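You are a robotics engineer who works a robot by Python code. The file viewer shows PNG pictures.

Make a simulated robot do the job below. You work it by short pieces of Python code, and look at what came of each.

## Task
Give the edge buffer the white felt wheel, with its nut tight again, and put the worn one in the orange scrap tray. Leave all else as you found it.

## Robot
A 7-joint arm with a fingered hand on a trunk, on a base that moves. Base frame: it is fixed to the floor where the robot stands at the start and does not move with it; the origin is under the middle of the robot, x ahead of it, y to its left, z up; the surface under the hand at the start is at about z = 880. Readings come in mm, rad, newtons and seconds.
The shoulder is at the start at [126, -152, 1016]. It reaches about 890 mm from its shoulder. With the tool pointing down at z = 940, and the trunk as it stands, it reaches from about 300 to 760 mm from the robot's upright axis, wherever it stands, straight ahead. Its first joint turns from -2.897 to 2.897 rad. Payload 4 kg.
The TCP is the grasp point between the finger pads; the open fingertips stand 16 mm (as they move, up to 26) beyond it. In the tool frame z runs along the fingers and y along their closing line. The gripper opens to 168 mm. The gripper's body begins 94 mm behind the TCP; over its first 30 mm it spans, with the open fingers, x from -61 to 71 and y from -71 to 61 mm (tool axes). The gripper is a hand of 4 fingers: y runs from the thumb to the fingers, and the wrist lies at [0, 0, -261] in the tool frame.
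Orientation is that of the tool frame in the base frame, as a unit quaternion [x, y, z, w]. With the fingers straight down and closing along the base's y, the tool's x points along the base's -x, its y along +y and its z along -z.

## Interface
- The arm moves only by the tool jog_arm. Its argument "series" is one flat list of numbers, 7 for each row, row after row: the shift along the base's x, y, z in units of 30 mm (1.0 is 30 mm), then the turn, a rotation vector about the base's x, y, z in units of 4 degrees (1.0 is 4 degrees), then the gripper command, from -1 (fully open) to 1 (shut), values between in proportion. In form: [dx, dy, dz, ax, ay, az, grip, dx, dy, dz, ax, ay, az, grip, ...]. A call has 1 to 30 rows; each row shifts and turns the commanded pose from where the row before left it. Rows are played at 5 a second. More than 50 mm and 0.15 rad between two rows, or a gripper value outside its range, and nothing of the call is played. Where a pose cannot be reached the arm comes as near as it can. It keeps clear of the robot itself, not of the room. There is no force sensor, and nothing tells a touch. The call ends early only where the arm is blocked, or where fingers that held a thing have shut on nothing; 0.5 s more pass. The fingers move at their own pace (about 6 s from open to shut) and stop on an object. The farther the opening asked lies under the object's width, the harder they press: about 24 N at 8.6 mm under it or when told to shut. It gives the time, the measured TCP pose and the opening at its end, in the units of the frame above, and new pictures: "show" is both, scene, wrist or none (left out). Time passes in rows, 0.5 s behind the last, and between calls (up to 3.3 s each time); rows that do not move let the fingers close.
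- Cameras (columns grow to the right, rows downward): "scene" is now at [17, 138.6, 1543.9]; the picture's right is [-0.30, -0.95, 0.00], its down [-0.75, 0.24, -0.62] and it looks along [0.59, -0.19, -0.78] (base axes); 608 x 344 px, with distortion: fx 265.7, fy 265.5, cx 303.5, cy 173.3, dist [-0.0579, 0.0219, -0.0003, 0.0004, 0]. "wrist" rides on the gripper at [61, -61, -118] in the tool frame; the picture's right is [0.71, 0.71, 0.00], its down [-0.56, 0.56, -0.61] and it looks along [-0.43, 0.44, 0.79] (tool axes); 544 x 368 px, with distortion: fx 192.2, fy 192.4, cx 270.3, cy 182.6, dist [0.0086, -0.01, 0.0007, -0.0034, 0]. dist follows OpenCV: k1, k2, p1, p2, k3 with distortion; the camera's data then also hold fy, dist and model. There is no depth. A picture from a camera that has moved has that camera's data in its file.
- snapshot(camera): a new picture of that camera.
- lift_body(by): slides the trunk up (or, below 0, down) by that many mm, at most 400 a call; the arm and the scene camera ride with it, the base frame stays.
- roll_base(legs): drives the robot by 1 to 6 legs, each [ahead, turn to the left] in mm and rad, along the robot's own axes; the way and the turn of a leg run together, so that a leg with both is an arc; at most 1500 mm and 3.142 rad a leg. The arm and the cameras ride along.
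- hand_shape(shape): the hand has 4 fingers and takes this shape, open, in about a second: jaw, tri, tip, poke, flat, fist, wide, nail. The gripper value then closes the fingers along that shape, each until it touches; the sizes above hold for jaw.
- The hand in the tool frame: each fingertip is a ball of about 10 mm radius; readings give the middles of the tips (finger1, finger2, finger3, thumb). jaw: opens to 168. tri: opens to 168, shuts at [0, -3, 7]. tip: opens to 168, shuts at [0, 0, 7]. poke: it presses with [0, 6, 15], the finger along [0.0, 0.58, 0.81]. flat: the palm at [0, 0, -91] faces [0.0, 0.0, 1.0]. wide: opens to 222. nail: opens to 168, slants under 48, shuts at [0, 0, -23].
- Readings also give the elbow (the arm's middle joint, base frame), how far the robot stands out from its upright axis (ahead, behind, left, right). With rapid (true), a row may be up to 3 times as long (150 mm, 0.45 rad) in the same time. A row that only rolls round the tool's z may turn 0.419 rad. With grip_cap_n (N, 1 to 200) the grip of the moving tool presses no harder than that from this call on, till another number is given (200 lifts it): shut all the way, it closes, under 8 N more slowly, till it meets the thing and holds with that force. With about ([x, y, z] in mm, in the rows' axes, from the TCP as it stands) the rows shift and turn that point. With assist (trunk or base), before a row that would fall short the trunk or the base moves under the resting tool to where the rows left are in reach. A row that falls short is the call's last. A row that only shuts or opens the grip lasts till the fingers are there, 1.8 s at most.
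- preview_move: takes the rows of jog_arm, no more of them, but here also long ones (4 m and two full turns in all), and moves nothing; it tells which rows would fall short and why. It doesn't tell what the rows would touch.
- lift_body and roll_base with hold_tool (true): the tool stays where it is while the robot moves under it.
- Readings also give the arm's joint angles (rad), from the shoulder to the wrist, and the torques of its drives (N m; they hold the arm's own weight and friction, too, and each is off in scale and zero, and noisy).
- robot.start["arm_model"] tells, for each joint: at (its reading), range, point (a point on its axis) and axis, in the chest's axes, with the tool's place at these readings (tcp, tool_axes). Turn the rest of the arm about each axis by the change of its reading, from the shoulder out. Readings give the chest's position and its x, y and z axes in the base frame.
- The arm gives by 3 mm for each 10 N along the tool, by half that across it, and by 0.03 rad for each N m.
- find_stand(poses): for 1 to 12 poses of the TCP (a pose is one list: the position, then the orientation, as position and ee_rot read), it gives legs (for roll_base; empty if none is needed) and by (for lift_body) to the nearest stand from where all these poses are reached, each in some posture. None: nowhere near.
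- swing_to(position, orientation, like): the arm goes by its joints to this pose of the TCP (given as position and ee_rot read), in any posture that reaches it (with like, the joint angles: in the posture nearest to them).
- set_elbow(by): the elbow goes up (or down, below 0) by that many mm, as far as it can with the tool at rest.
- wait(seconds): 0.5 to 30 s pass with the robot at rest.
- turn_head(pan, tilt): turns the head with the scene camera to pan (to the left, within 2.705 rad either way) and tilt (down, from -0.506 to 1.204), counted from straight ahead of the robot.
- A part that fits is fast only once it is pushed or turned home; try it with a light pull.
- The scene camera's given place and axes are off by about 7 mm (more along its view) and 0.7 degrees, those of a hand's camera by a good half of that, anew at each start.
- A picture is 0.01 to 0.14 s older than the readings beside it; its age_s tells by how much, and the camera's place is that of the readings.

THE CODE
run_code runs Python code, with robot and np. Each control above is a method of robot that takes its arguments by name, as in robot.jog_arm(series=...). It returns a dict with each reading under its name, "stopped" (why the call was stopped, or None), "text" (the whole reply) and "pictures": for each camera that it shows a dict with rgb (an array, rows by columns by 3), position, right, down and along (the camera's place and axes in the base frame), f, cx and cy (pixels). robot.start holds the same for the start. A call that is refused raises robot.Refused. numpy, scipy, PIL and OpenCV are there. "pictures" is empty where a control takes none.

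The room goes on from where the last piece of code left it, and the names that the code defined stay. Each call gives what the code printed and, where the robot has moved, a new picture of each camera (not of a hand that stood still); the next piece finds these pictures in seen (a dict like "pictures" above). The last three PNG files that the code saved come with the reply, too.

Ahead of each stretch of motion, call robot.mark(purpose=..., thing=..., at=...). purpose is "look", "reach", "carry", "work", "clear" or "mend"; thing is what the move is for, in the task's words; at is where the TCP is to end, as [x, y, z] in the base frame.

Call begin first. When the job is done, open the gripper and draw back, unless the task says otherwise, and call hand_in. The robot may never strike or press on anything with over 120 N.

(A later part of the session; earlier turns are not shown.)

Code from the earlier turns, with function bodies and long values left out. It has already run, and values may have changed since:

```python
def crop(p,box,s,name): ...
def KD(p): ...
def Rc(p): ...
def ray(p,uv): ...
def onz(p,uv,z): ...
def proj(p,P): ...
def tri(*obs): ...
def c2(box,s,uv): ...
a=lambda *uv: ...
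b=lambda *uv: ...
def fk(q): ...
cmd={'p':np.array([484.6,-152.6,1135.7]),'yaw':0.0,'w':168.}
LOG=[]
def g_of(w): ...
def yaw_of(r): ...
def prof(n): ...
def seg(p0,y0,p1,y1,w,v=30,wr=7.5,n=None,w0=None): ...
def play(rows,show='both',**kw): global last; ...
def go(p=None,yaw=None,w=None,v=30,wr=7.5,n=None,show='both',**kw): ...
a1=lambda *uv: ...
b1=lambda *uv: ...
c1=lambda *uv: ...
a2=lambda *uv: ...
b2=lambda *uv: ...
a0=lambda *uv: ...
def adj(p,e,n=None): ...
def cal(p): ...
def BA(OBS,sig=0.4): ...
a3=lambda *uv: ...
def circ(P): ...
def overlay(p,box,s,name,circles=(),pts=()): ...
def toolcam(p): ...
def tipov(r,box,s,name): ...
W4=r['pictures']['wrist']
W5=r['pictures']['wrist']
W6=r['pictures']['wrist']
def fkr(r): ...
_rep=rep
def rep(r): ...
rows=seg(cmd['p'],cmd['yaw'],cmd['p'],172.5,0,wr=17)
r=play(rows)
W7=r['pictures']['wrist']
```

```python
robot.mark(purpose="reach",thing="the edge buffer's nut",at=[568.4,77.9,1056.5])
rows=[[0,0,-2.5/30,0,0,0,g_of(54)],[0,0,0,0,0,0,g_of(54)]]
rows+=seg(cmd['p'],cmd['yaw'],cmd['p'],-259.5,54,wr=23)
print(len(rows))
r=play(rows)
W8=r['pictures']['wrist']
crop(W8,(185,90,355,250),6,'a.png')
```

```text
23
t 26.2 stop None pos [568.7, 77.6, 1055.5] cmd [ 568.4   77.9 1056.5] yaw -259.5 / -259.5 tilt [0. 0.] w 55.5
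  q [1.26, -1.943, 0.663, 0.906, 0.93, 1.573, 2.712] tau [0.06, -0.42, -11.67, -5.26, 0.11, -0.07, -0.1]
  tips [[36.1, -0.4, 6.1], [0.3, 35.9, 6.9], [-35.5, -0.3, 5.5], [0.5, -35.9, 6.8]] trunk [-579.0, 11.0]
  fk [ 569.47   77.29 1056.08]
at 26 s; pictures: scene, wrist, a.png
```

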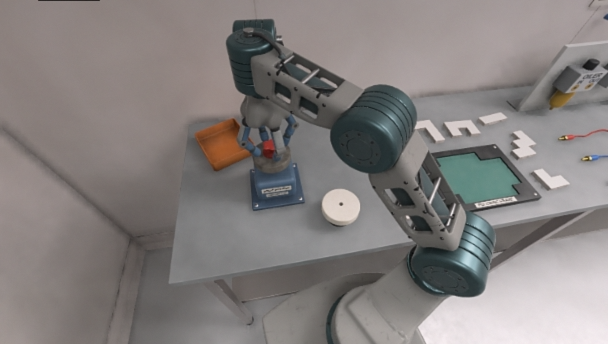

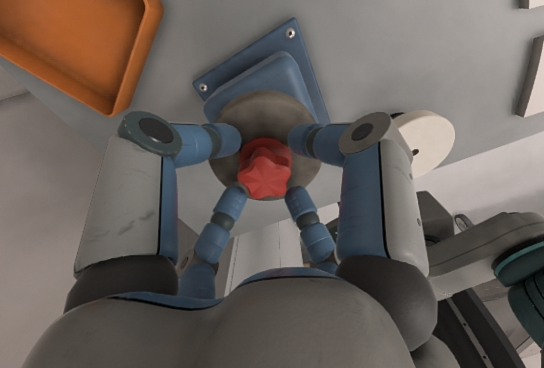

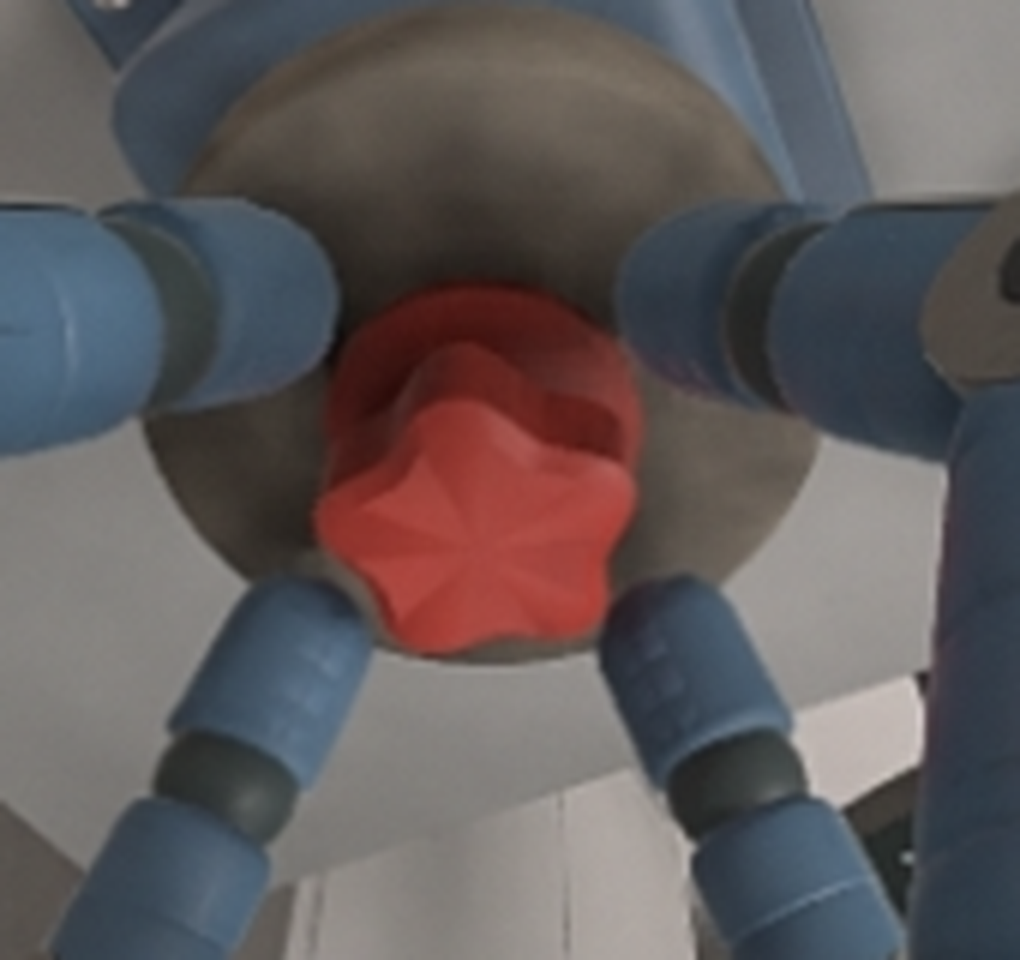

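```python
robot.mark(purpose="work",thing="the edge buffer's nut",at=[568.4,77.9,1060])
turned=450
first=True
for Y in (-115.5,28.5,166):
    dy=Y-cmd['yaw']
    rows=seg(cmd['p'],cmd['yaw'],cmd['p'],Y,0,wr=18)
    rows[0][2]=(1.6 if first else 0.6)/30
    if first: rows=[[0,0,0,0,0,0,1]]+rows
    first=False
    r=play(rows,show='wrist'); turned+=dy
    lag=cmd['p'][2]-fkr(r)[2]; print('turned',turned,'lag',lag)
    if r['stopped'] or lag<1.3: break
W9=r['pictures']['wrist']
crop(W9,(185,90,355,250),6,'a.png')
```

```text
t 29.8 stop None pos [568.2, 77.9, 1055.4] cmd [ 568.4   77.9 1058.1] yaw -115.3 / -115.5 tilt [0.04 0.16] w 36.4
  q [1.272, -1.831, 0.531, 1.122, 0.038, 1.491, 0.962] tau [-1.23, -0.13, -13.36, -6.6, 0.05, -0.26, -0.05]
  tips [[26.0, 0.6, 5.7], [0.3, 25.0, 4.8], [-26.2, 0.1, 5.2], [-0.3, -24.3, 4.7]] trunk [-579.0, 11.0]
  fk [ 568.6    77.72 1055.34]
turned 593.9999999999999 lag 2.7616665295677194
t 33.0 stop None pos [568.5, 77.5, 1056.0] cmd [ 568.4   77.9 1058.7] yaw 28.4 / 28.5 tilt [ 0.28 -0.17] w 36.9
  q [1.218, -1.758, 0.489, 1.182, -0.059, 1.473, -1.468] tau [0.28, 0.01, -12.78, -6.63, 0.07, -0.24, -0.03]
  tips [[26.0, 0.6, 5.7], [0.3, 25.0, 4.8], [-25.9, 1.1, 4.3], [0.4, -24.5, 4.7]] trunk [-579.0, 11.0]
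  fk [ 569.09   76.92 1056.85]
turned 737.9999999999999 lag 1.8521309232362455
t 35.8 stop None pos [570.8, 77.3, 1056.9] cmd [ 568.4   77.9 1059.3] yaw 166.2 / 166.0 tilt [-0.09  0.24] w 36.1
  q [1.216, -1.628, 0.658, 0.911, -1.031, 1.576, -3.028] tau [-0.08, 0.11, -14.24, -7.16, 0.1, -0.34, -0.17]
  tips [[26.0, 0.6, 5.7], [0.3, 25.0, 4.8], [-26.0, -0.2, 5.9], [0.4, -24.5, 4.7]] trunk [-579.0, 11.0]
  fk [ 569.25   77.8  1057.  ]
turned 875.4999999999999 lag 2.2964868512253815
at 36 s; pictures: scene, wrist, a.png
```

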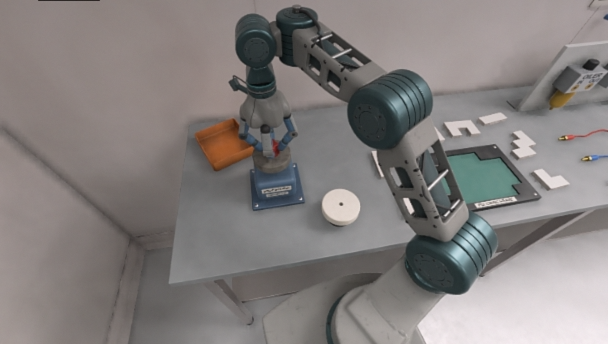

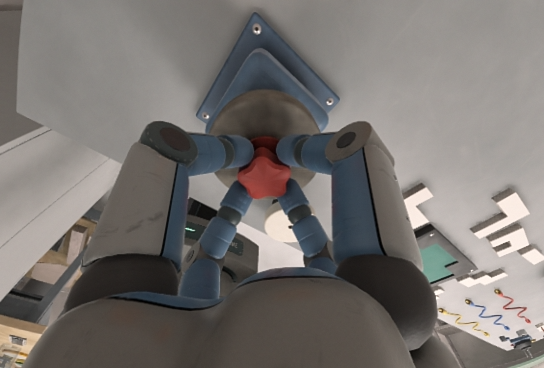

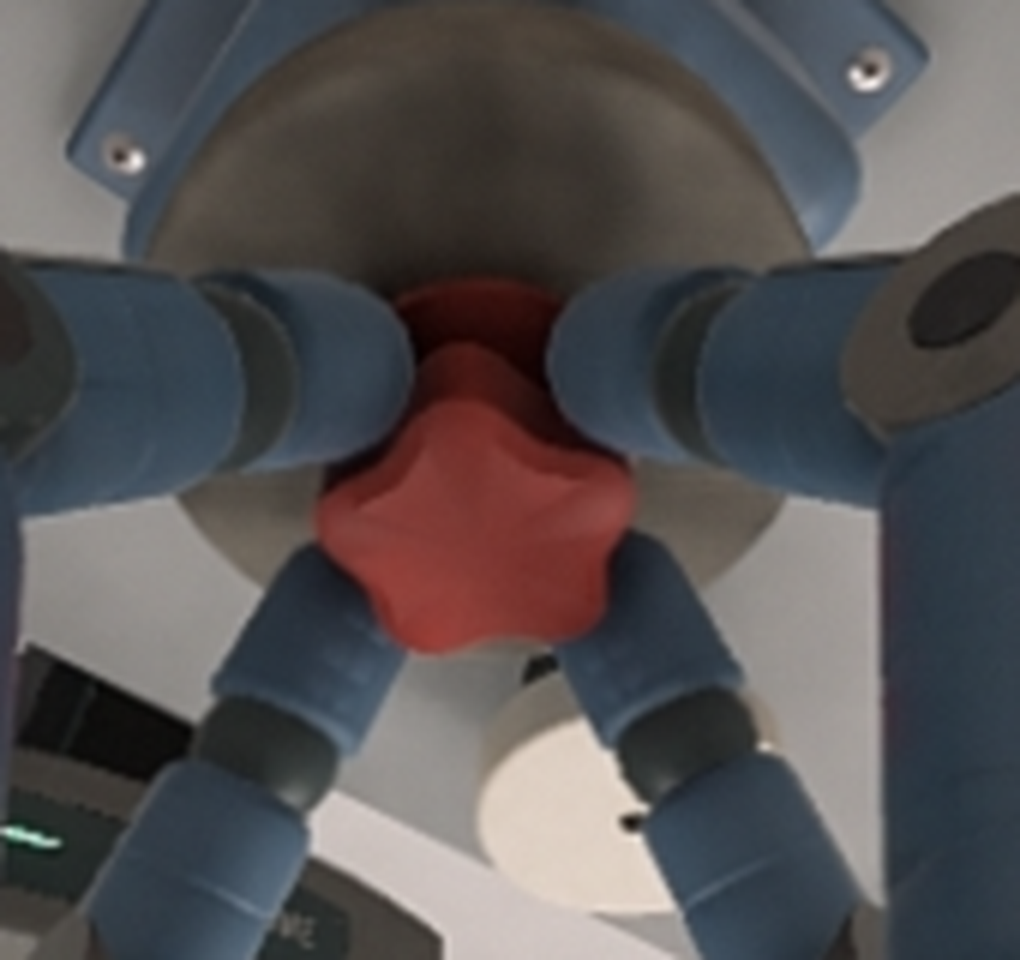

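```python
def unscrew_cycle():
    global turned,r
    robot.mark(purpose="reach",thing="the edge buffer's nut",at=[float(x) for x in cmd['p']-[0,0,1]])
    rows=[[0,0,-1.0/30,0,0,0,g_of(54)],[0,0,0,0,0,0,g_of(54)]]
    rows+=seg(cmd['p'],cmd['yaw'],cmd['p'],cmd['yaw']-432,54,wr=23)
    r=play(rows,show=None)
    if r['stopped']: return
    robot.mark(purpose="work",thing="the edge buffer's nut",at=[float(x) for x in cmd['p']+[0,0,3]])
    for i in range(3):
        rows=seg(cmd['p'],cmd['yaw'],cmd['p'],cmd['yaw']+144,0,wr=18)
        rows[0][2]=(1.8 if i==0 else 0.6)/30
        if i==0: rows=[[0,0,0,0,0,0,1]]+rows
        r=play(rows,show='wrist'); turned+=144
        lag=cmd['p'][2]-fkr(r)[2]; print('turned',turned,'lag',lag)
        if r['stopped'] or lag<1.3: break
unscrew_cycle()
W10=r['pictures']['wrist']
crop(W10,(185,90,355,250),6,'a.png')
```

```text
t 42.3 stop None pos [570.1, 76.5, 1056.8] cmd [ 568.4   77.9 1058.3] yaw -266.1 / -266.0 tilt [ 0.08 -0.08] w 54.8
  q [1.187, -1.894, 0.654, 0.915, 1.098, 1.574, 2.681] tau [-0.54, 0.44, -11.72, -4.64, 0.05, -0.02, 0.01]
  tips [[36.7, -0.6, 5.6], [-0.5, 36.6, 7.1], [-36.8, -1.2, 6.6], [0.7, -36.7, 7.4]] trunk [-579.0, 11.0]
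  fk [ 569.83   77.67 1057.76]
t 45.7 stop None pos [567.7, 78.3, 1056.1] cmd [ 568.4   77.9 1060.1] yaw -121.8 / -122.0 tilt [0.14 0.21] w 33.6
  q [1.281, -1.834, 0.541, 1.098, 0.016, 1.506, 1.094] tau [-1.76, 0.22, -13.31, -7.18, 0.06, -1.08, -0.15]
  tips [[24.6, -0.2, 6.0], [0.0, 26.2, 5.8], [-25.9, 0.5, 7.0], [0.0, -23.8, 4.5]] trunk [-579.0, 11.0]
  fk [ 568.86   77.7  1057.72]
turned 1019.4999999999999 lag 2.376600731820872
t 48.2 stop None pos [569.5, 77.4, 1057.0] cmd [ 568.4   77.9 1060.7] yaw 22.3 / 22.0 tilt [ 0.13 -0.09] w 33.5
  q [1.237, -1.778, 0.504, 1.157, -0.045, 1.484, -1.372] tau [-1.98, -1.37, -12.65, -6.37, -0.22, 0.06, -0.16]
  tips [[25.8, -0.6, 6.3], [0.0, 26.2, 5.8], [-25.9, 0.5, 7.0], [0.0, -24.0, 6.1]] trunk [-579.0, 11.0]
  fk [ 569.19   76.43 1057.38]
turned 1163.5 lag 3.321145759638739
t 51.1 stop None pos [569.1, 77.6, 1058.5] cmd [ 568.4   77.9 1061.3] yaw 166.1 / 166.0 tilt [0.13 0.1 ] w 33.5
  q [1.199, -1.611, 0.644, 0.929, -1.03, 1.574, -3.028] tau [0.31, 0.97, -14.1, -6.07, 0.16, 0.33, -0.14]
  tips [[25.8, -0.6, 6.3], [0.0, 26.2, 5.8], [-25.9, 0.5, 7.0], [0.0, -24.0, 6.1]] trunk [-579.0, 11.0]
  fk [ 568.81   77.9  1058.63]
turned 1307.5 lag 2.67182711301939
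at 51 s; pictures: scene, wrist, a.png
```

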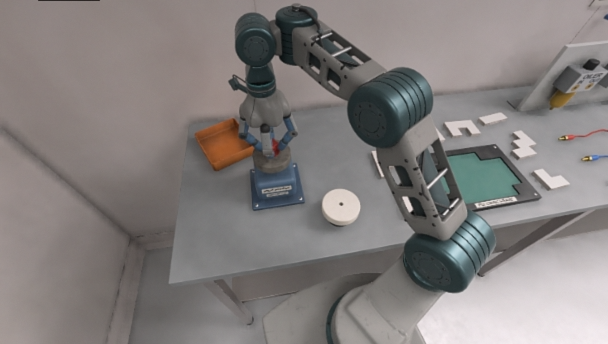

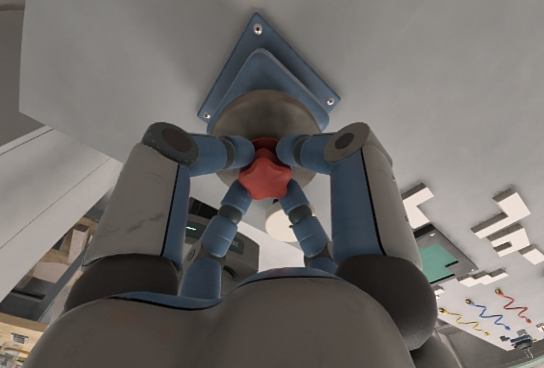

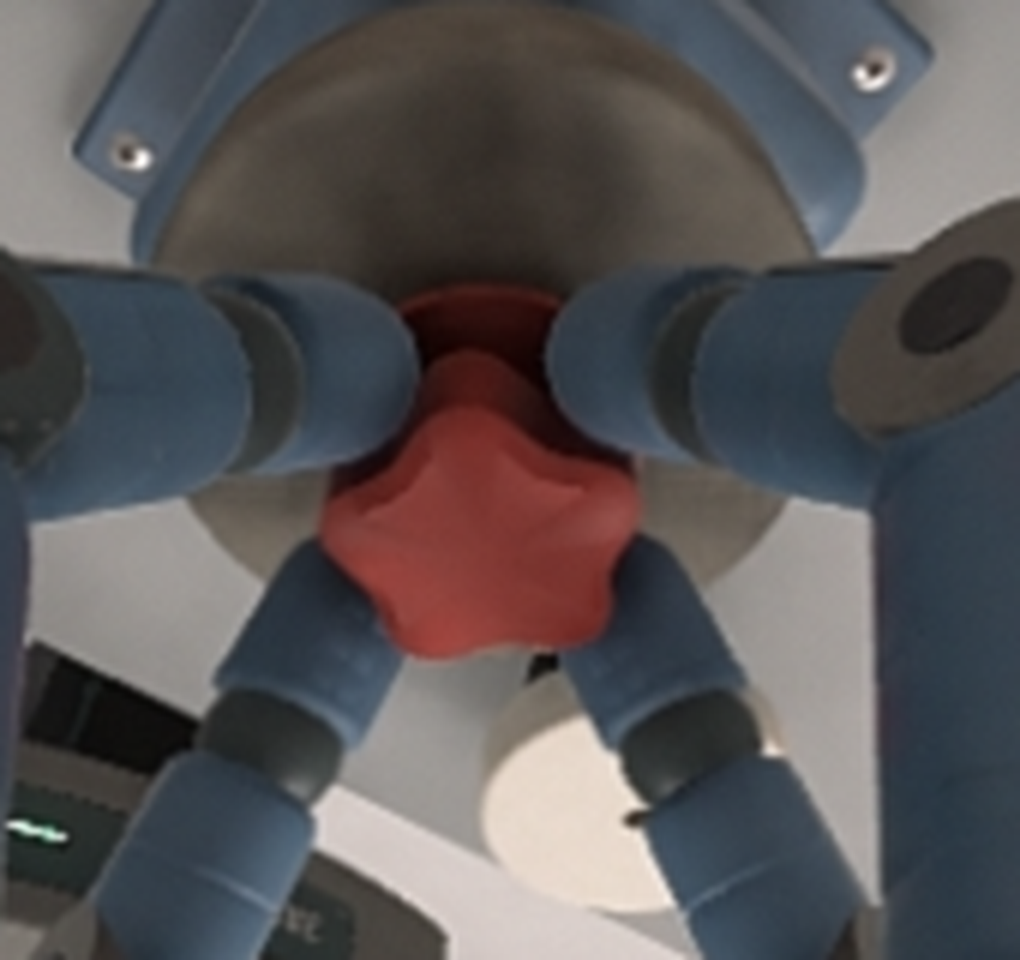

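```python
def unscrew_cycle():
    global turned,r
    robot.mark(purpose="reach",thing="the edge buffer's nut",at=[float(x) for x in cmd['p']])
    rows=[[-0.3/30,0,-0.5/30,0,0,0,g_of(54)],[0,0,0,0,0,0,g_of(54)]]
    rows+=seg(cmd['p'],cmd['yaw'],cmd['p'],cmd['yaw']-432,54,wr=23)
    r=play(rows,show='wrist')
    if r['stopped']: return
    robot.mark(purpose="work",thing="the edge buffer's nut",at=[float(x) for x in cmd['p']+[0,0,3]])
    for i in range(3):
        rows=seg(cmd['p'],cmd['yaw'],cmd['p'],cmd['yaw']+144,0,wr=18)
        rows[0][2]=(2.2 if i==0 else 0.6)/30
        if i==0: rows=[[0,0,0,0,0,0,1]]+rows
        r=play(rows,show='wrist'); turned+=144
        lag=cmd['p'][2]-fkr(r)[2]; print('turned',turned,'lag',lag)
        if r['stopped'] or lag<1.5: break
unscrew_cycle()
W11=r['pictures']['wrist']
crop(W11,(185,90,355,250),6,'a.png')
```

```text
t 56.8 stop None pos [570.6, 77.6, 1059.5] cmd [ 568.1   77.9 1060.8] yaw -266.4 / -266.0 tilt [-0.07 -0.25] w 53.9
  q [1.194, -1.895, 0.641, 0.925, 1.04, 1.576, 2.742] tau [-0.55, 0.22, -11.86, -4.88, 0.0, -0.13, -0.05]
  tips [[35.7, -0.1, 6.7], [-0.2, 36.2, 6.3], [-36.8, 0.5, 6.9], [0.4, -35.9, 6.8]] trunk [-579.0, 11.0]
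  fk [ 569.84   78.04 1060.94]
t 60.3 stop None pos [568.6, 79.1, 1062.4] cmd [ 568.1   77.9 1063. ] yaw -121.9 / -122.0 tilt [-0.2  -0.11] w 35.2
  q [1.244, -1.801, 0.506, 1.136, 0.009, 1.497, 1.107] tau [-1.09, 0.45, -10.75, -5.82, 0.16, -0.01, -0.02]
  tips [[25.8, 0.1, 6.1], [-0.1, 25.4, 5.6], [-25.3, -0.5, 5.6], [-0.1, -24.0, 5.8]] trunk [-579.0, 11.0]
  fk [ 568.59   78.62 1062.53]
turned 1451.5 lag 0.4660834292292293
at 60 s; pictures: scene, wrist, a.png
```

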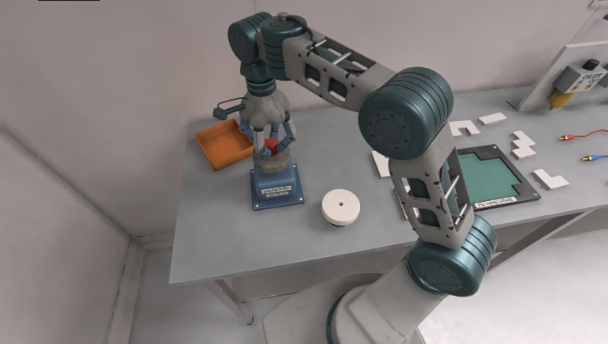

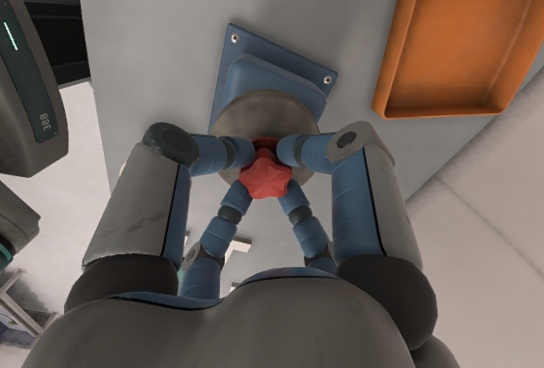

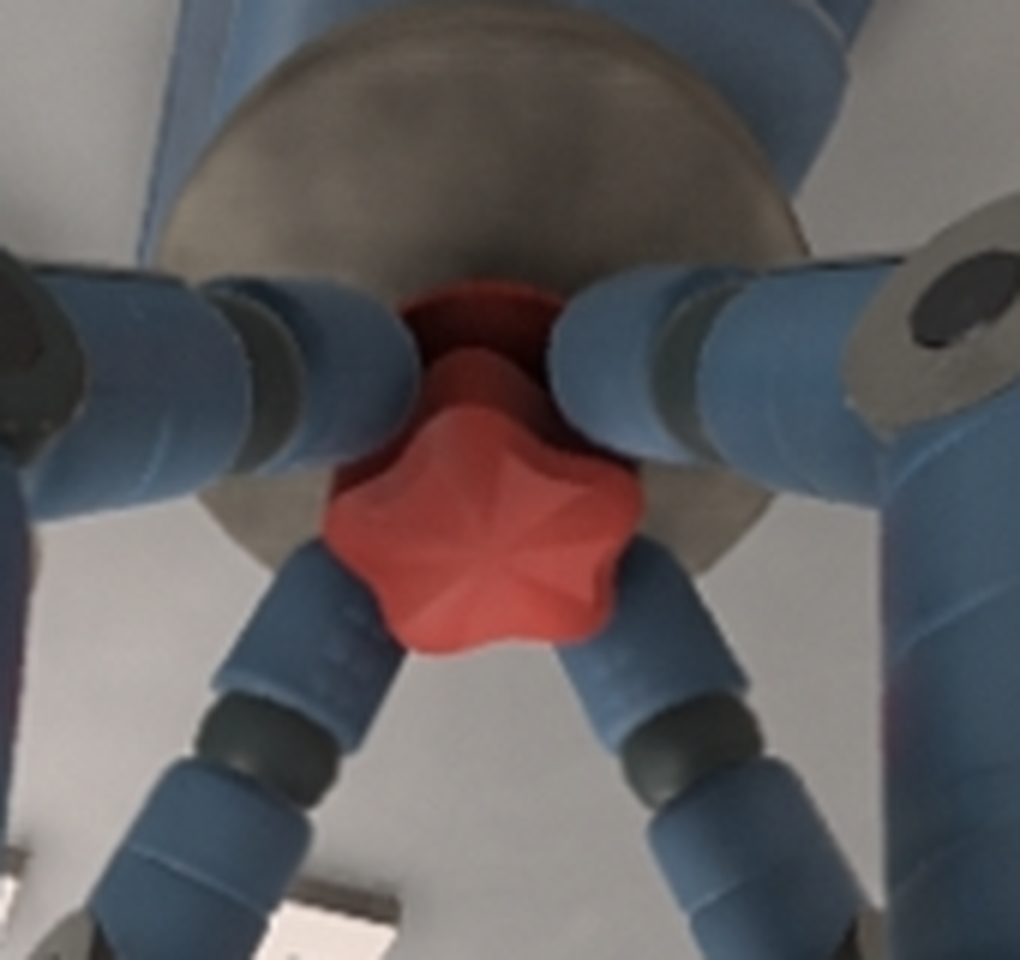

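```python
NUTSPOT=np.array([428,125,903.])
robot.mark(purpose="carry",thing="the nut",at=[428,125,903])
r=go(p=cmd['p']+[0,0,30],v=8)
W12=r['pictures']['wrist'];S12=r['pictures']['scene']
crop(W12,(185,70,355,230),6,'a.png'); crop(S12,(235,100,315,190),10,'b.png')
```

```text
t 61.5 stop None pos [566.6, 77.3, 1092.7] cmd [ 568.1   77.9 1093. ] yaw -122.3 / -122.0 tilt [ 0.06 -0.1 ] w 34.5
  q [1.182, -1.747, 0.466, 1.091, 0.024, 1.583, 1.103] tau [-0.77, 0.39, -10.94, -5.45, -0.02, 0.04, 0.04]
  tips [[25.8, 0.1, 6.1], [-0.1, 25.4, 5.6], [-25.3, -0.5, 5.6], [0.1, -23.9, 6.1]] trunk [-579.0, 11.0]
  fk [ 567.31   78.5  1093.12]
at 62 s; pictures: scene, wrist, a.png, b.png
```

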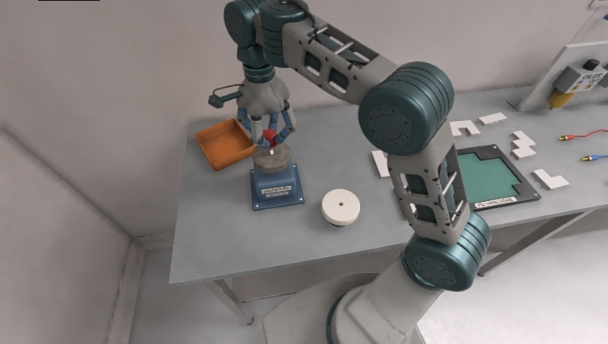

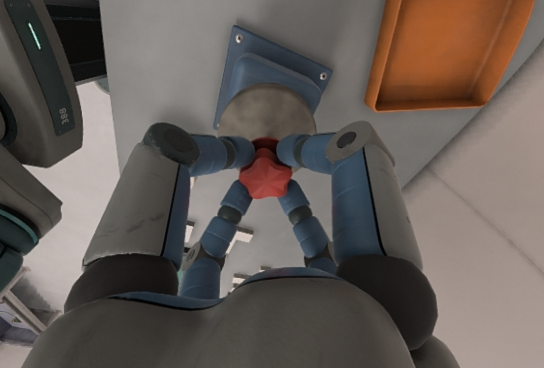

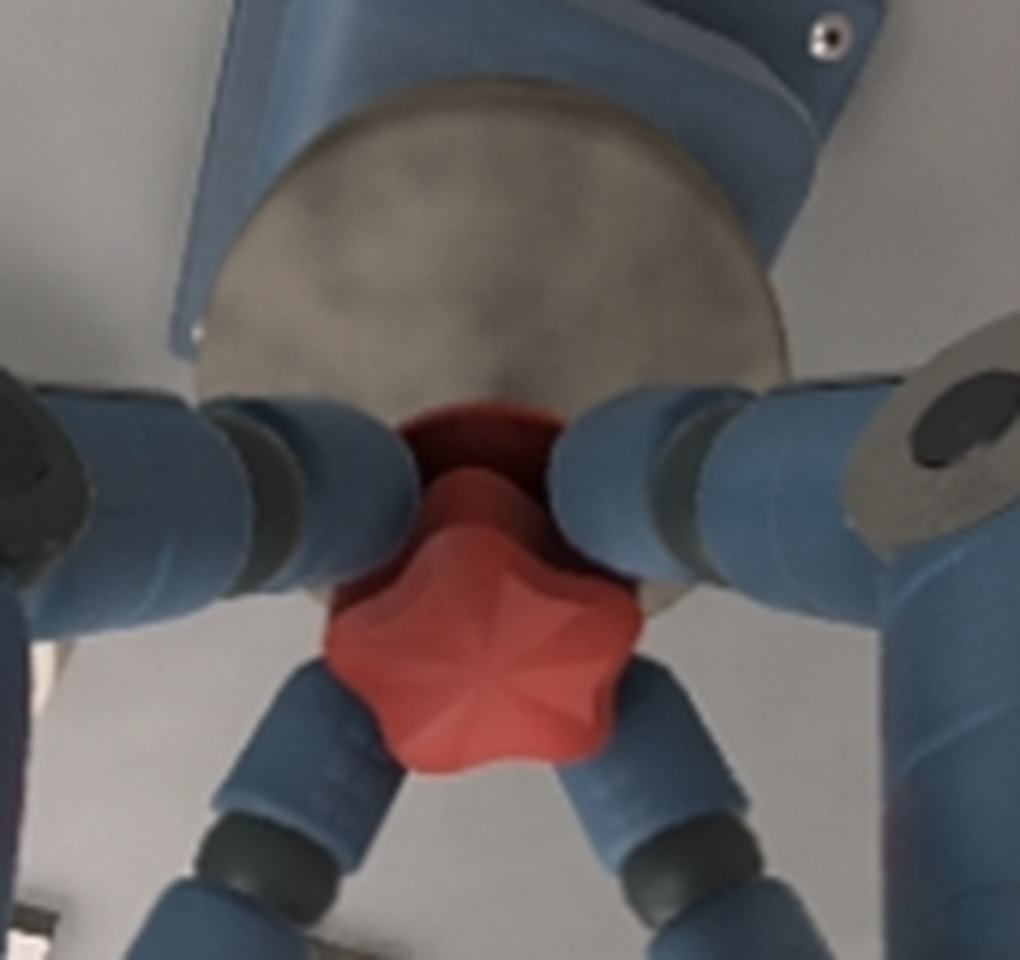

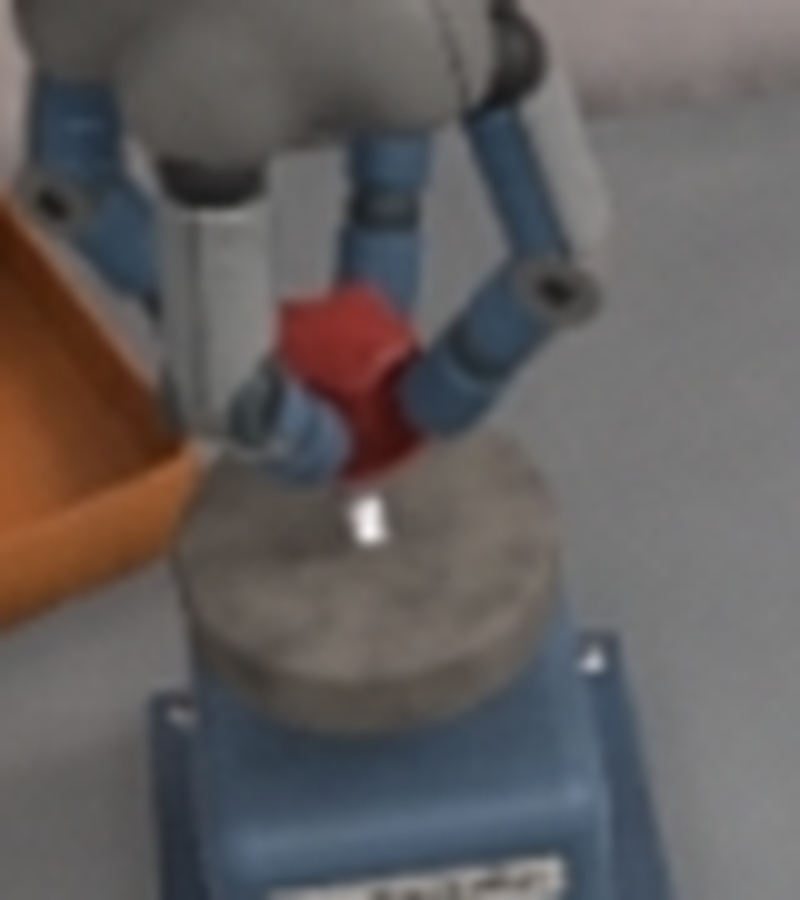

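```python
def path(pts,yaw=None,w=None,v=35,wr=8.3,rad=40,vend=8,vstart=12,yspan=(0,1),wfrom=0.0):
    P=[cmd['p']]+[np.array(p,float) for p in pts]; D=[P[0]]
    for i in range(1,len(P)-1):
        u=P[i-1]-P[i];x=P[i+1]-P[i];lu=np.linalg.norm(u);lx=np.linalg.norm(x)
        rr=rad[i-1] if hasattr(rad,'__len__') else rad
        A=P[i]+u/lu*min(rr,lu*(1 if i==1 else .5));B=P[i]+x/lx*min(rr,lx*(1 if i==len(P)-2 else .5))
        for t in np.linspace(0,1,15): D.append((1-t)**2*A+2*t*(1-t)*P[i]+t*t*B)
    D.append(P[-1]);D=np.array(D);s=np.r_[0,np.cumsum(np.linalg.norm(np.diff(D,axis=0),axis=1))];L=s[-1]
    yaw=cmd['yaw'] if yaw is None else yaw; w=cmd['w'] if w is None else w; dy=yaw-cmd['yaw']
    ss=np.linspace(0,L,600)
    vv=np.minimum(v,np.minimum(np.sqrt(vstart**2*.3+2*10*ss),np.sqrt(vend**2*.3+2*7*(L-ss))))
    T=np.r_[0,np.cumsum(np.diff(ss)/vv[1:])]
    t0,t1=np.interp(np.array(yspan)*L,ss,T)/T[-1]
    n=max(int(np.ceil(T[-1])),int(np.ceil(abs(dy)/wr/(t1-t0))))
    tt=np.linspace(0,1,n+1); sk=np.interp(tt*T[-1],T,ss)
    Q=np.array([np.interp(sk,s,D[:,k]) for k in range(3)]).T; Y=dy*np.clip((tt-t0)/(t1-t0),0,1)
    return [list((Q[i+1]-Q[i])/30)+[0,0,(Y[i+1]-Y[i])/4,g_of(w if sk[i+1]>=wfrom*L else cmd['w'])] for i in range(n)]
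def pv(rows): print(len(rows),robot.preview_move(series=[float(x) for row in rows for x in row])['text'])
rows=path([[428,125,1093],[428,125,908]],rad=70)
pv(rows); print(cmd['p']+np.cumsum(np.array(rows)[:,:3],0)*30)
```

```text
12 every row is in reach
fingertips at the last pose, as now bent (base frame): [[443.0, 147.0, 901.0], [451.0, 111.0, 901.0], [415.0, 104.0, 901.0], [408.0, 138.0, 901.0]]
[[ 556.98   81.64 1093.  ]
 [ 536.62   88.48 1093.  ]
 [ 507.15   98.39 1093.  ]
 [ 474.53  109.36 1091.06]
 [ 445.45  119.13 1076.29]
 [ 430.32  124.22 1046.26]
 [ 428.    125.   1011.9 ]
 [ 428.    125.    978.19]
 [ 428.    125.    950.41]
 [ 428.    125.    929.46]
 [ 428.    125.    915.32]
 [ 428.    125.    908.  ]]
at 62 s; pictures: scene, wrist
```

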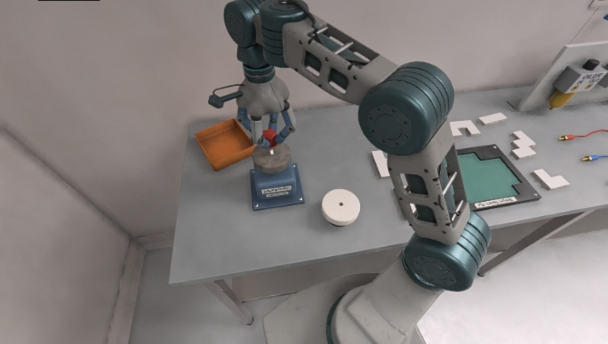

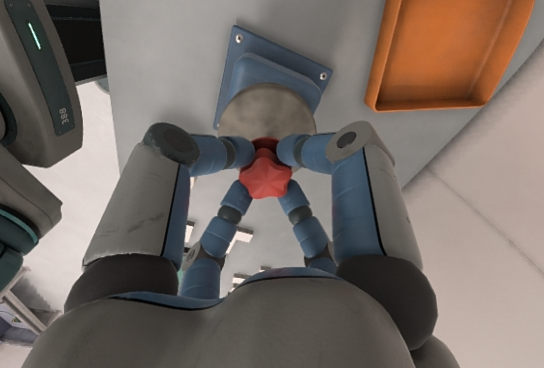

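```python
def fkr(r):
    p,R,_=fk(r['joint angles']); return p+np.array([75,0,1095.7+11-r['trunk travel left (down, up)'][1]])
r=play(path([[428,125,1093],[428,125,903]],rad=70,vend=5))
W13=r['pictures']['wrist'];S13=r['pictures']['scene']
crop(W13,(185,70,355,230),6,'a.png'); crop(S13,(205,120,315,260),7,'b.png')
```

```text
t 64.6 stop None pos [428.1, 124.9, 903.1] cmd [428. 125. 903.] yaw -122.3 / -122.0 tilt [-0.16  0.05] w 34.6
  q [1.175, -2.059, 0.346, 1.962, 0.003, 0.833, 1.445] tau [-0.05, -0.32, -8.43, -3.74, -0.04, -0.07, -0.06]
  tips [[25.8, 0.1, 6.1], [-0.1, 25.4, 5.6], [-25.3, -0.5, 5.6], [0.1, -23.9, 6.1]] trunk [-579.0, 11.0]
  fk [427.3  124.08 903.63]
at 65 s; pictures: scene, wrist, a.png, b.png
```

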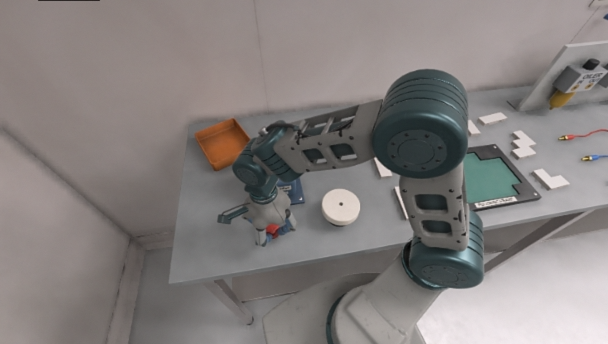

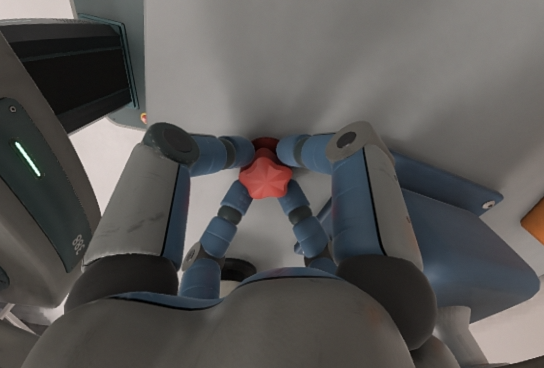

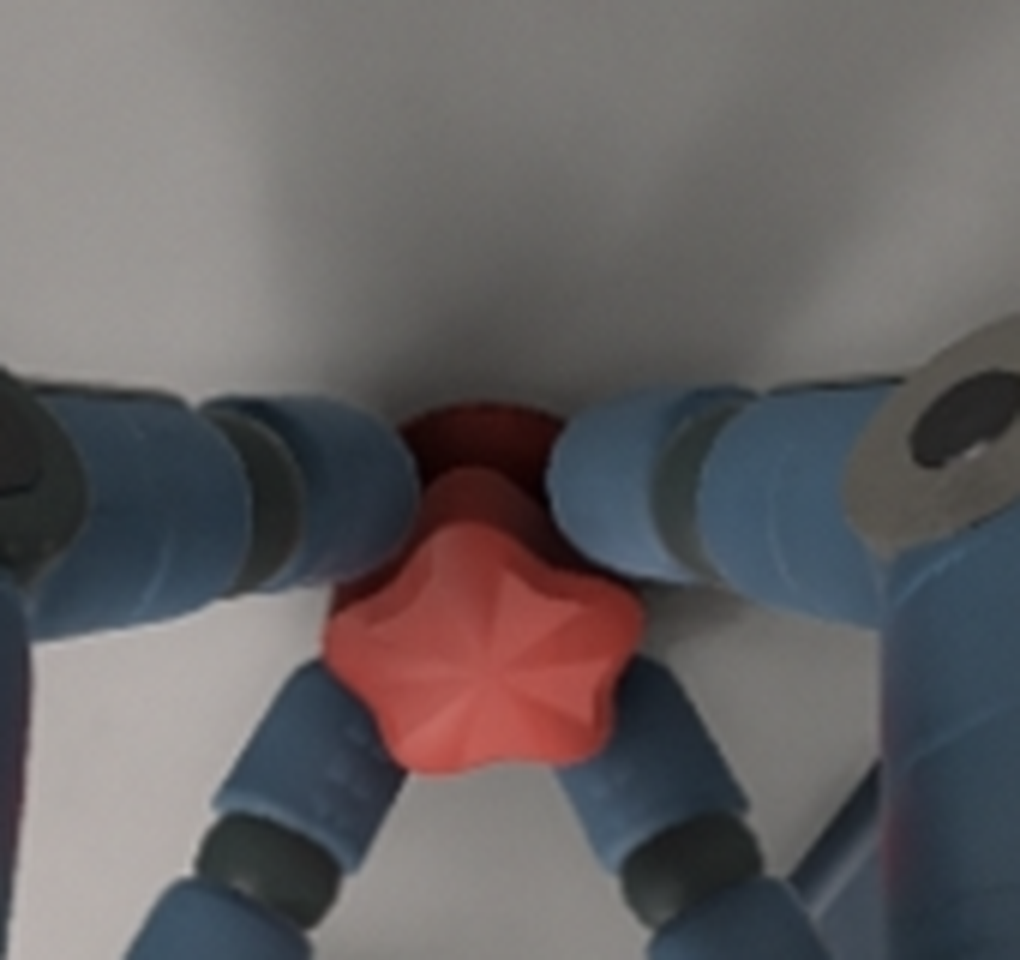

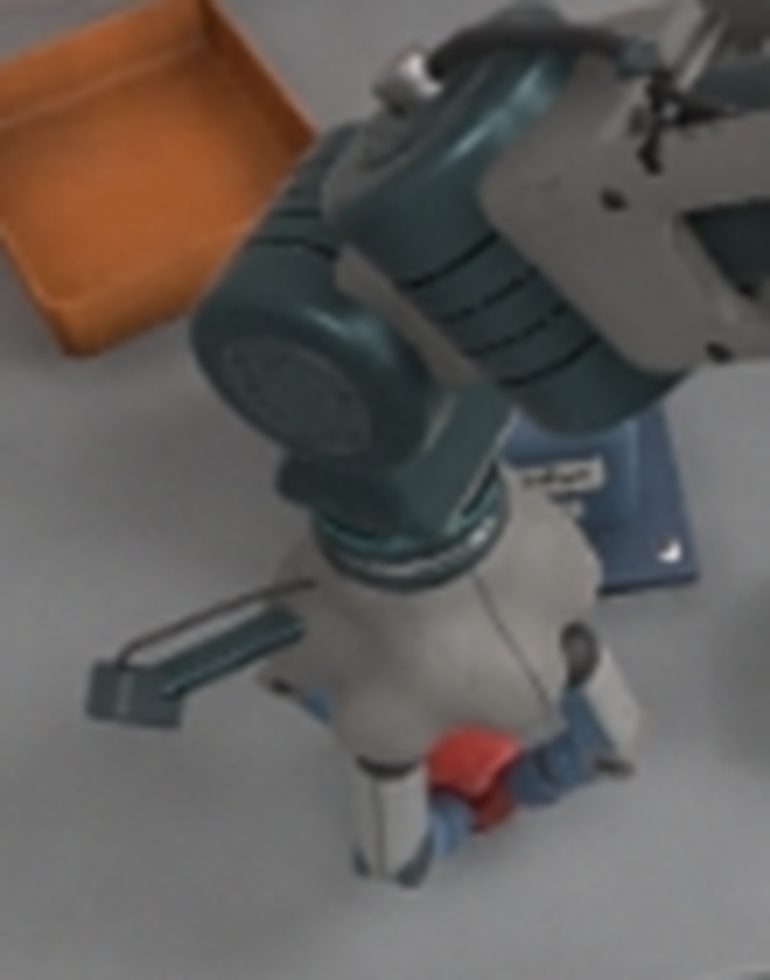

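```python
r=go(p=cmd['p']-[0,0,3],n=1)
```

```text
t 65.3 stop None pos [428.1, 124.9, 902.9] cmd [428. 125. 900.] yaw -122.4 / -122.0 tilt [-0.26 -0.01] w 34.6
  q [1.175, -2.059, 0.347, 1.963, 0.003, 0.829, 1.445] tau [-0.74, -0.2, -6.79, -2.89, -0.11, -0.17, -0.05]
  tips [[25.8, 0.1, 6.1], [-0.1, 25.4, 5.6], [-25.3, -0.5, 5.6], [0.1, -23.9, 6.1]] trunk [-579.0, 11.0]
  fk [427.57 124.4  903.03]
at 65 s; pictures: scene, wrist
```

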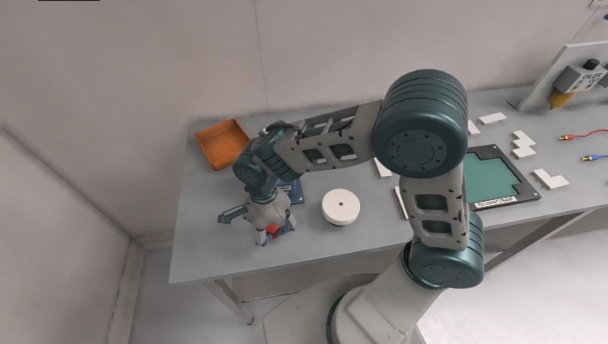

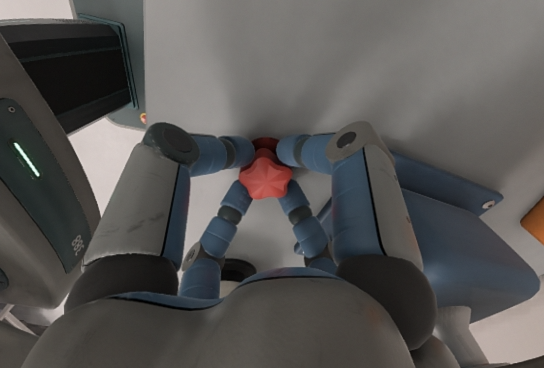

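```python
robot.mark(purpose="clear",thing="the nut",at=[428,125,960])
r=play([[0,0,2/30,0,0,0,g_of(56)],[0,0,0,0,0,0,g_of(56)]],show='wrist')
W14=r['pictures']['wrist']
robot.mark(purpose="reach",thing="the worn wheel",at=[568.6,77.8,1028])
r=play(path([[428,125,1080],[568.6,77.8,1080]],yaw=-119,w=124,rad=55))
W15=r['pictures']['wrist'];S15=r['pictures']['scene'];R15=r
crop(W15,(195,60,345,200),7,'a.png'); crop(S15,(205,100,325,260),6,'b.png')
```

```text
t 66.3 stop None pos [428.6, 124.3, 901.8] cmd [428. 125. 902.] yaw -122.3 / -122.0 tilt [-0.06  0.1 ] w 58.8
  q [1.173, -2.054, 0.351, 1.962, 0.002, 0.829, 1.442] tau [-0.29, -0.07, -8.99, -4.45, -0.01, 0.05, -0.07]
  tips [[36.5, -0.4, 5.6], [-0.5, 37.6, 5.5], [-37.9, 0.4, 5.9], [-0.6, -37.1, 5.6]] trunk [-579.0, 11.0]
  fk [428.3  123.74 901.83]
t 69.3 stop None pos [569.1, 78.0, 1079.0] cmd [ 568.6   77.8 1080. ] yaw -119.1 / -119.0 tilt [0. 0.] w 125.0
  q [1.011, -1.571, 0.333, 1.333, -0.017, 1.475, 1.084] tau [0.15, -0.38, -9.71, -5.13, 0.09, -0.09, -0.09]
  tips [[71.7, 0.0, 6.6], [-0.1, 70.7, 7.1], [-71.0, 0.3, 6.1], [0.1, -71.2, 7.0]] trunk [-579.0, 11.0]
  fk [ 568.26   77.7  1079.73]
at 69 s; pictures: scene, wrist, a.png, b.png
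```

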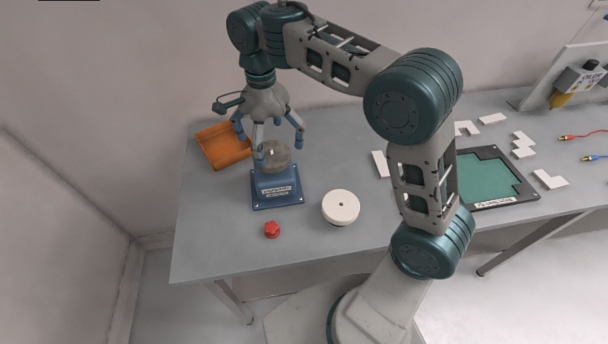

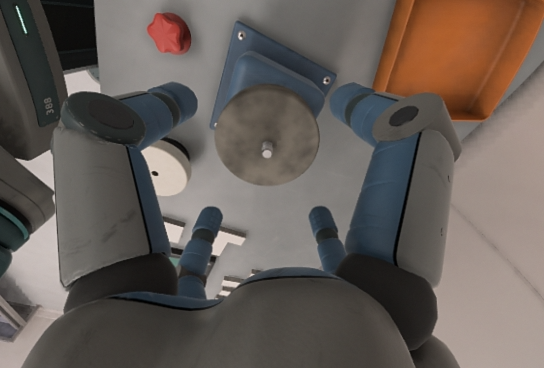

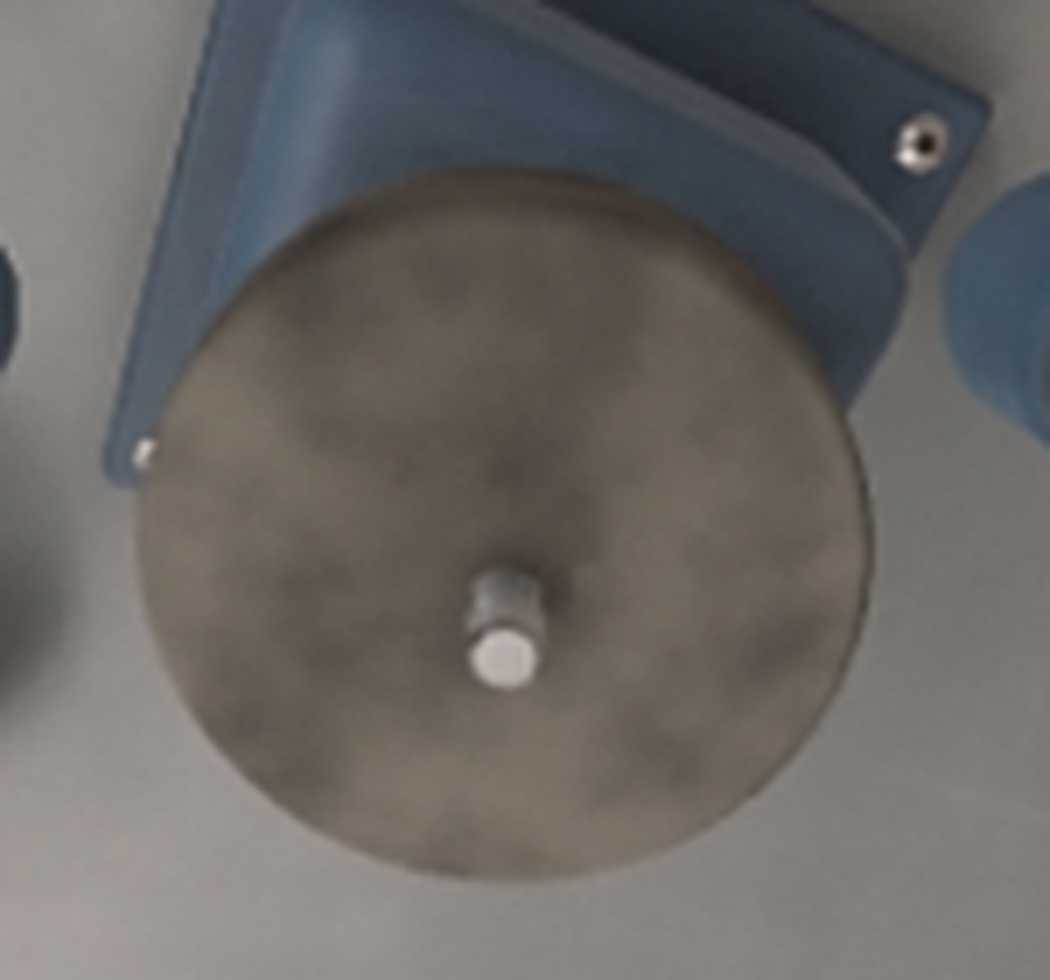

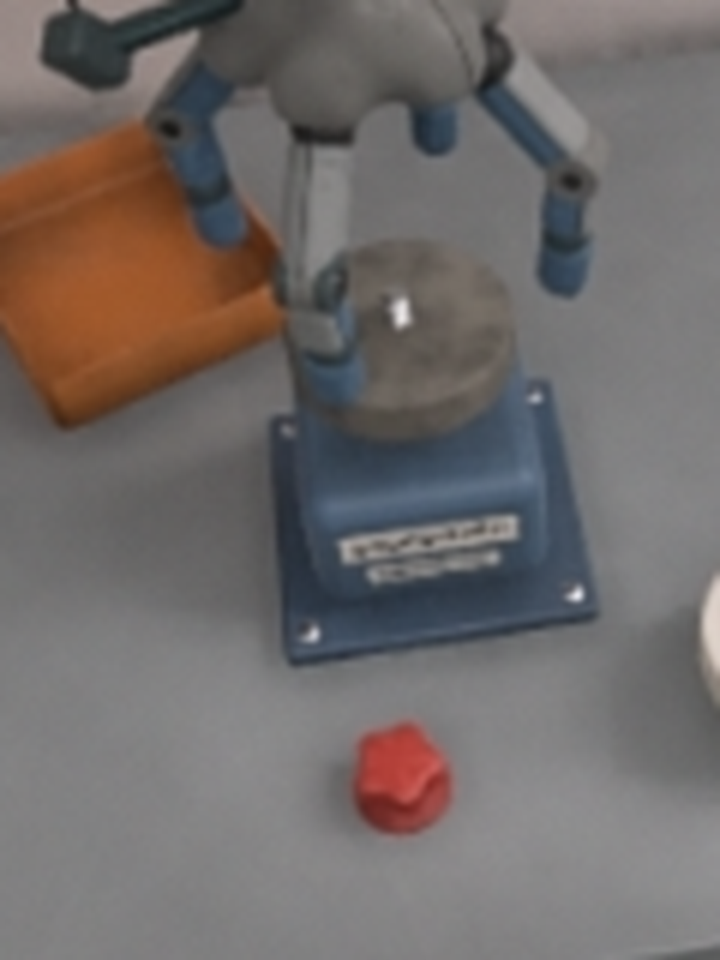

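```python
a15=lambda *uv:c2((195,60),7,uv)
for z in (1040,1043,1046,1049): print(z,onz(cal(W15),a15(503,658),z),onz(cal(toolcam(W15)),a15(503,658),1079.6-z))
print('dia',np.linalg.norm(onz(cal(W15),a15(467,630),1040)-onz(cal(W15),a15(545,630),1040)))
for z in (1027,1030,1033): print(z,circ([onz(cal(W15),a15(*uv),z) for uv in [(137,540),(873,540),(520,882),(230,765),(790,755),(505,205)]]))
robot.mark(purpose="reach",thing="the worn wheel",at=[568.6,77.8,1028])
r=go(p=[568.8,77.8,1028],w=118,v=16,show='wrist')
W16=r['pictures']['wrist'];R16=r
r=play([[0,0,0,0,0,0,g_of(70)]])
W17=r['pictures']['wrist'];R17=r
crop(W16,(175,80,365,250),6,'a.png');crop(W17,(175,80,365,250),6,'b.png')
```

```text
1040 [ 568.92   76.65 1040.  ] [-1.55  2.17 39.6 ]
1043 [ 568.51   78.27 1043.  ] [-0.32  1.02 36.6 ]
1046 [ 568.11   79.9  1046.  ] [ 0.91 -0.13 33.6 ]
1049 [ 567.71   81.53 1049.  ] [ 2.14 -1.28 30.6 ]
dia 10.301653996842795
1027 (array([568.54,  78.81]), np.float64(50.86), np.float64(0.21))
1030 (array([568.18,  80.28]), np.float64(49.97), np.float64(0.21))
1033 (array([567.81,  81.75]), np.float64(49.09), np.float64(0.21))
t 70.7 stop None pos [569.6, 78.1, 1028.4] cmd [ 568.8   77.8 1028. ] yaw -119.1 / -119.0 tilt [0. 0.] w 119.1
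  q [1.054, -1.616, 0.38, 1.449, -0.003, 1.314, 1.072] tau [0.1, 0.0, -9.88, -5.1, -0.05, -0.1, 0.02]
  tips [[67.9, 0.4, 6.6], [0.2, 67.8, 7.4], [-68.1, 0.1, 5.8], [0.1, -68.8, 6.2]] trunk [-579.0, 11.0]
  fk [ 569.16   77.93 1026.9 ]
t 71.7 stop None pos [569.7, 78.1, 1027.9] cmd [ 568.8   77.8 1028. ] yaw -119.1 / -119.0 tilt [0. 0.] w 92.7
  q [1.054, -1.616, 0.38, 1.45, -0.005, 1.312, 1.073] tau [-0.12, -0.13, -10.3, -5.56, 0.09, 0.01, -0.06]
  tips [[55.8, -1.0, 6.9], [-0.1, 57.2, 7.1], [-56.6, 0.1, 6.9], [0.6, -54.5, 6.2]] trunk [-579.0, 11.0]
  fk [ 569.2    78.29 1026.61]
at 72 s; pictures: scene, wrist, a.png, b.png
```

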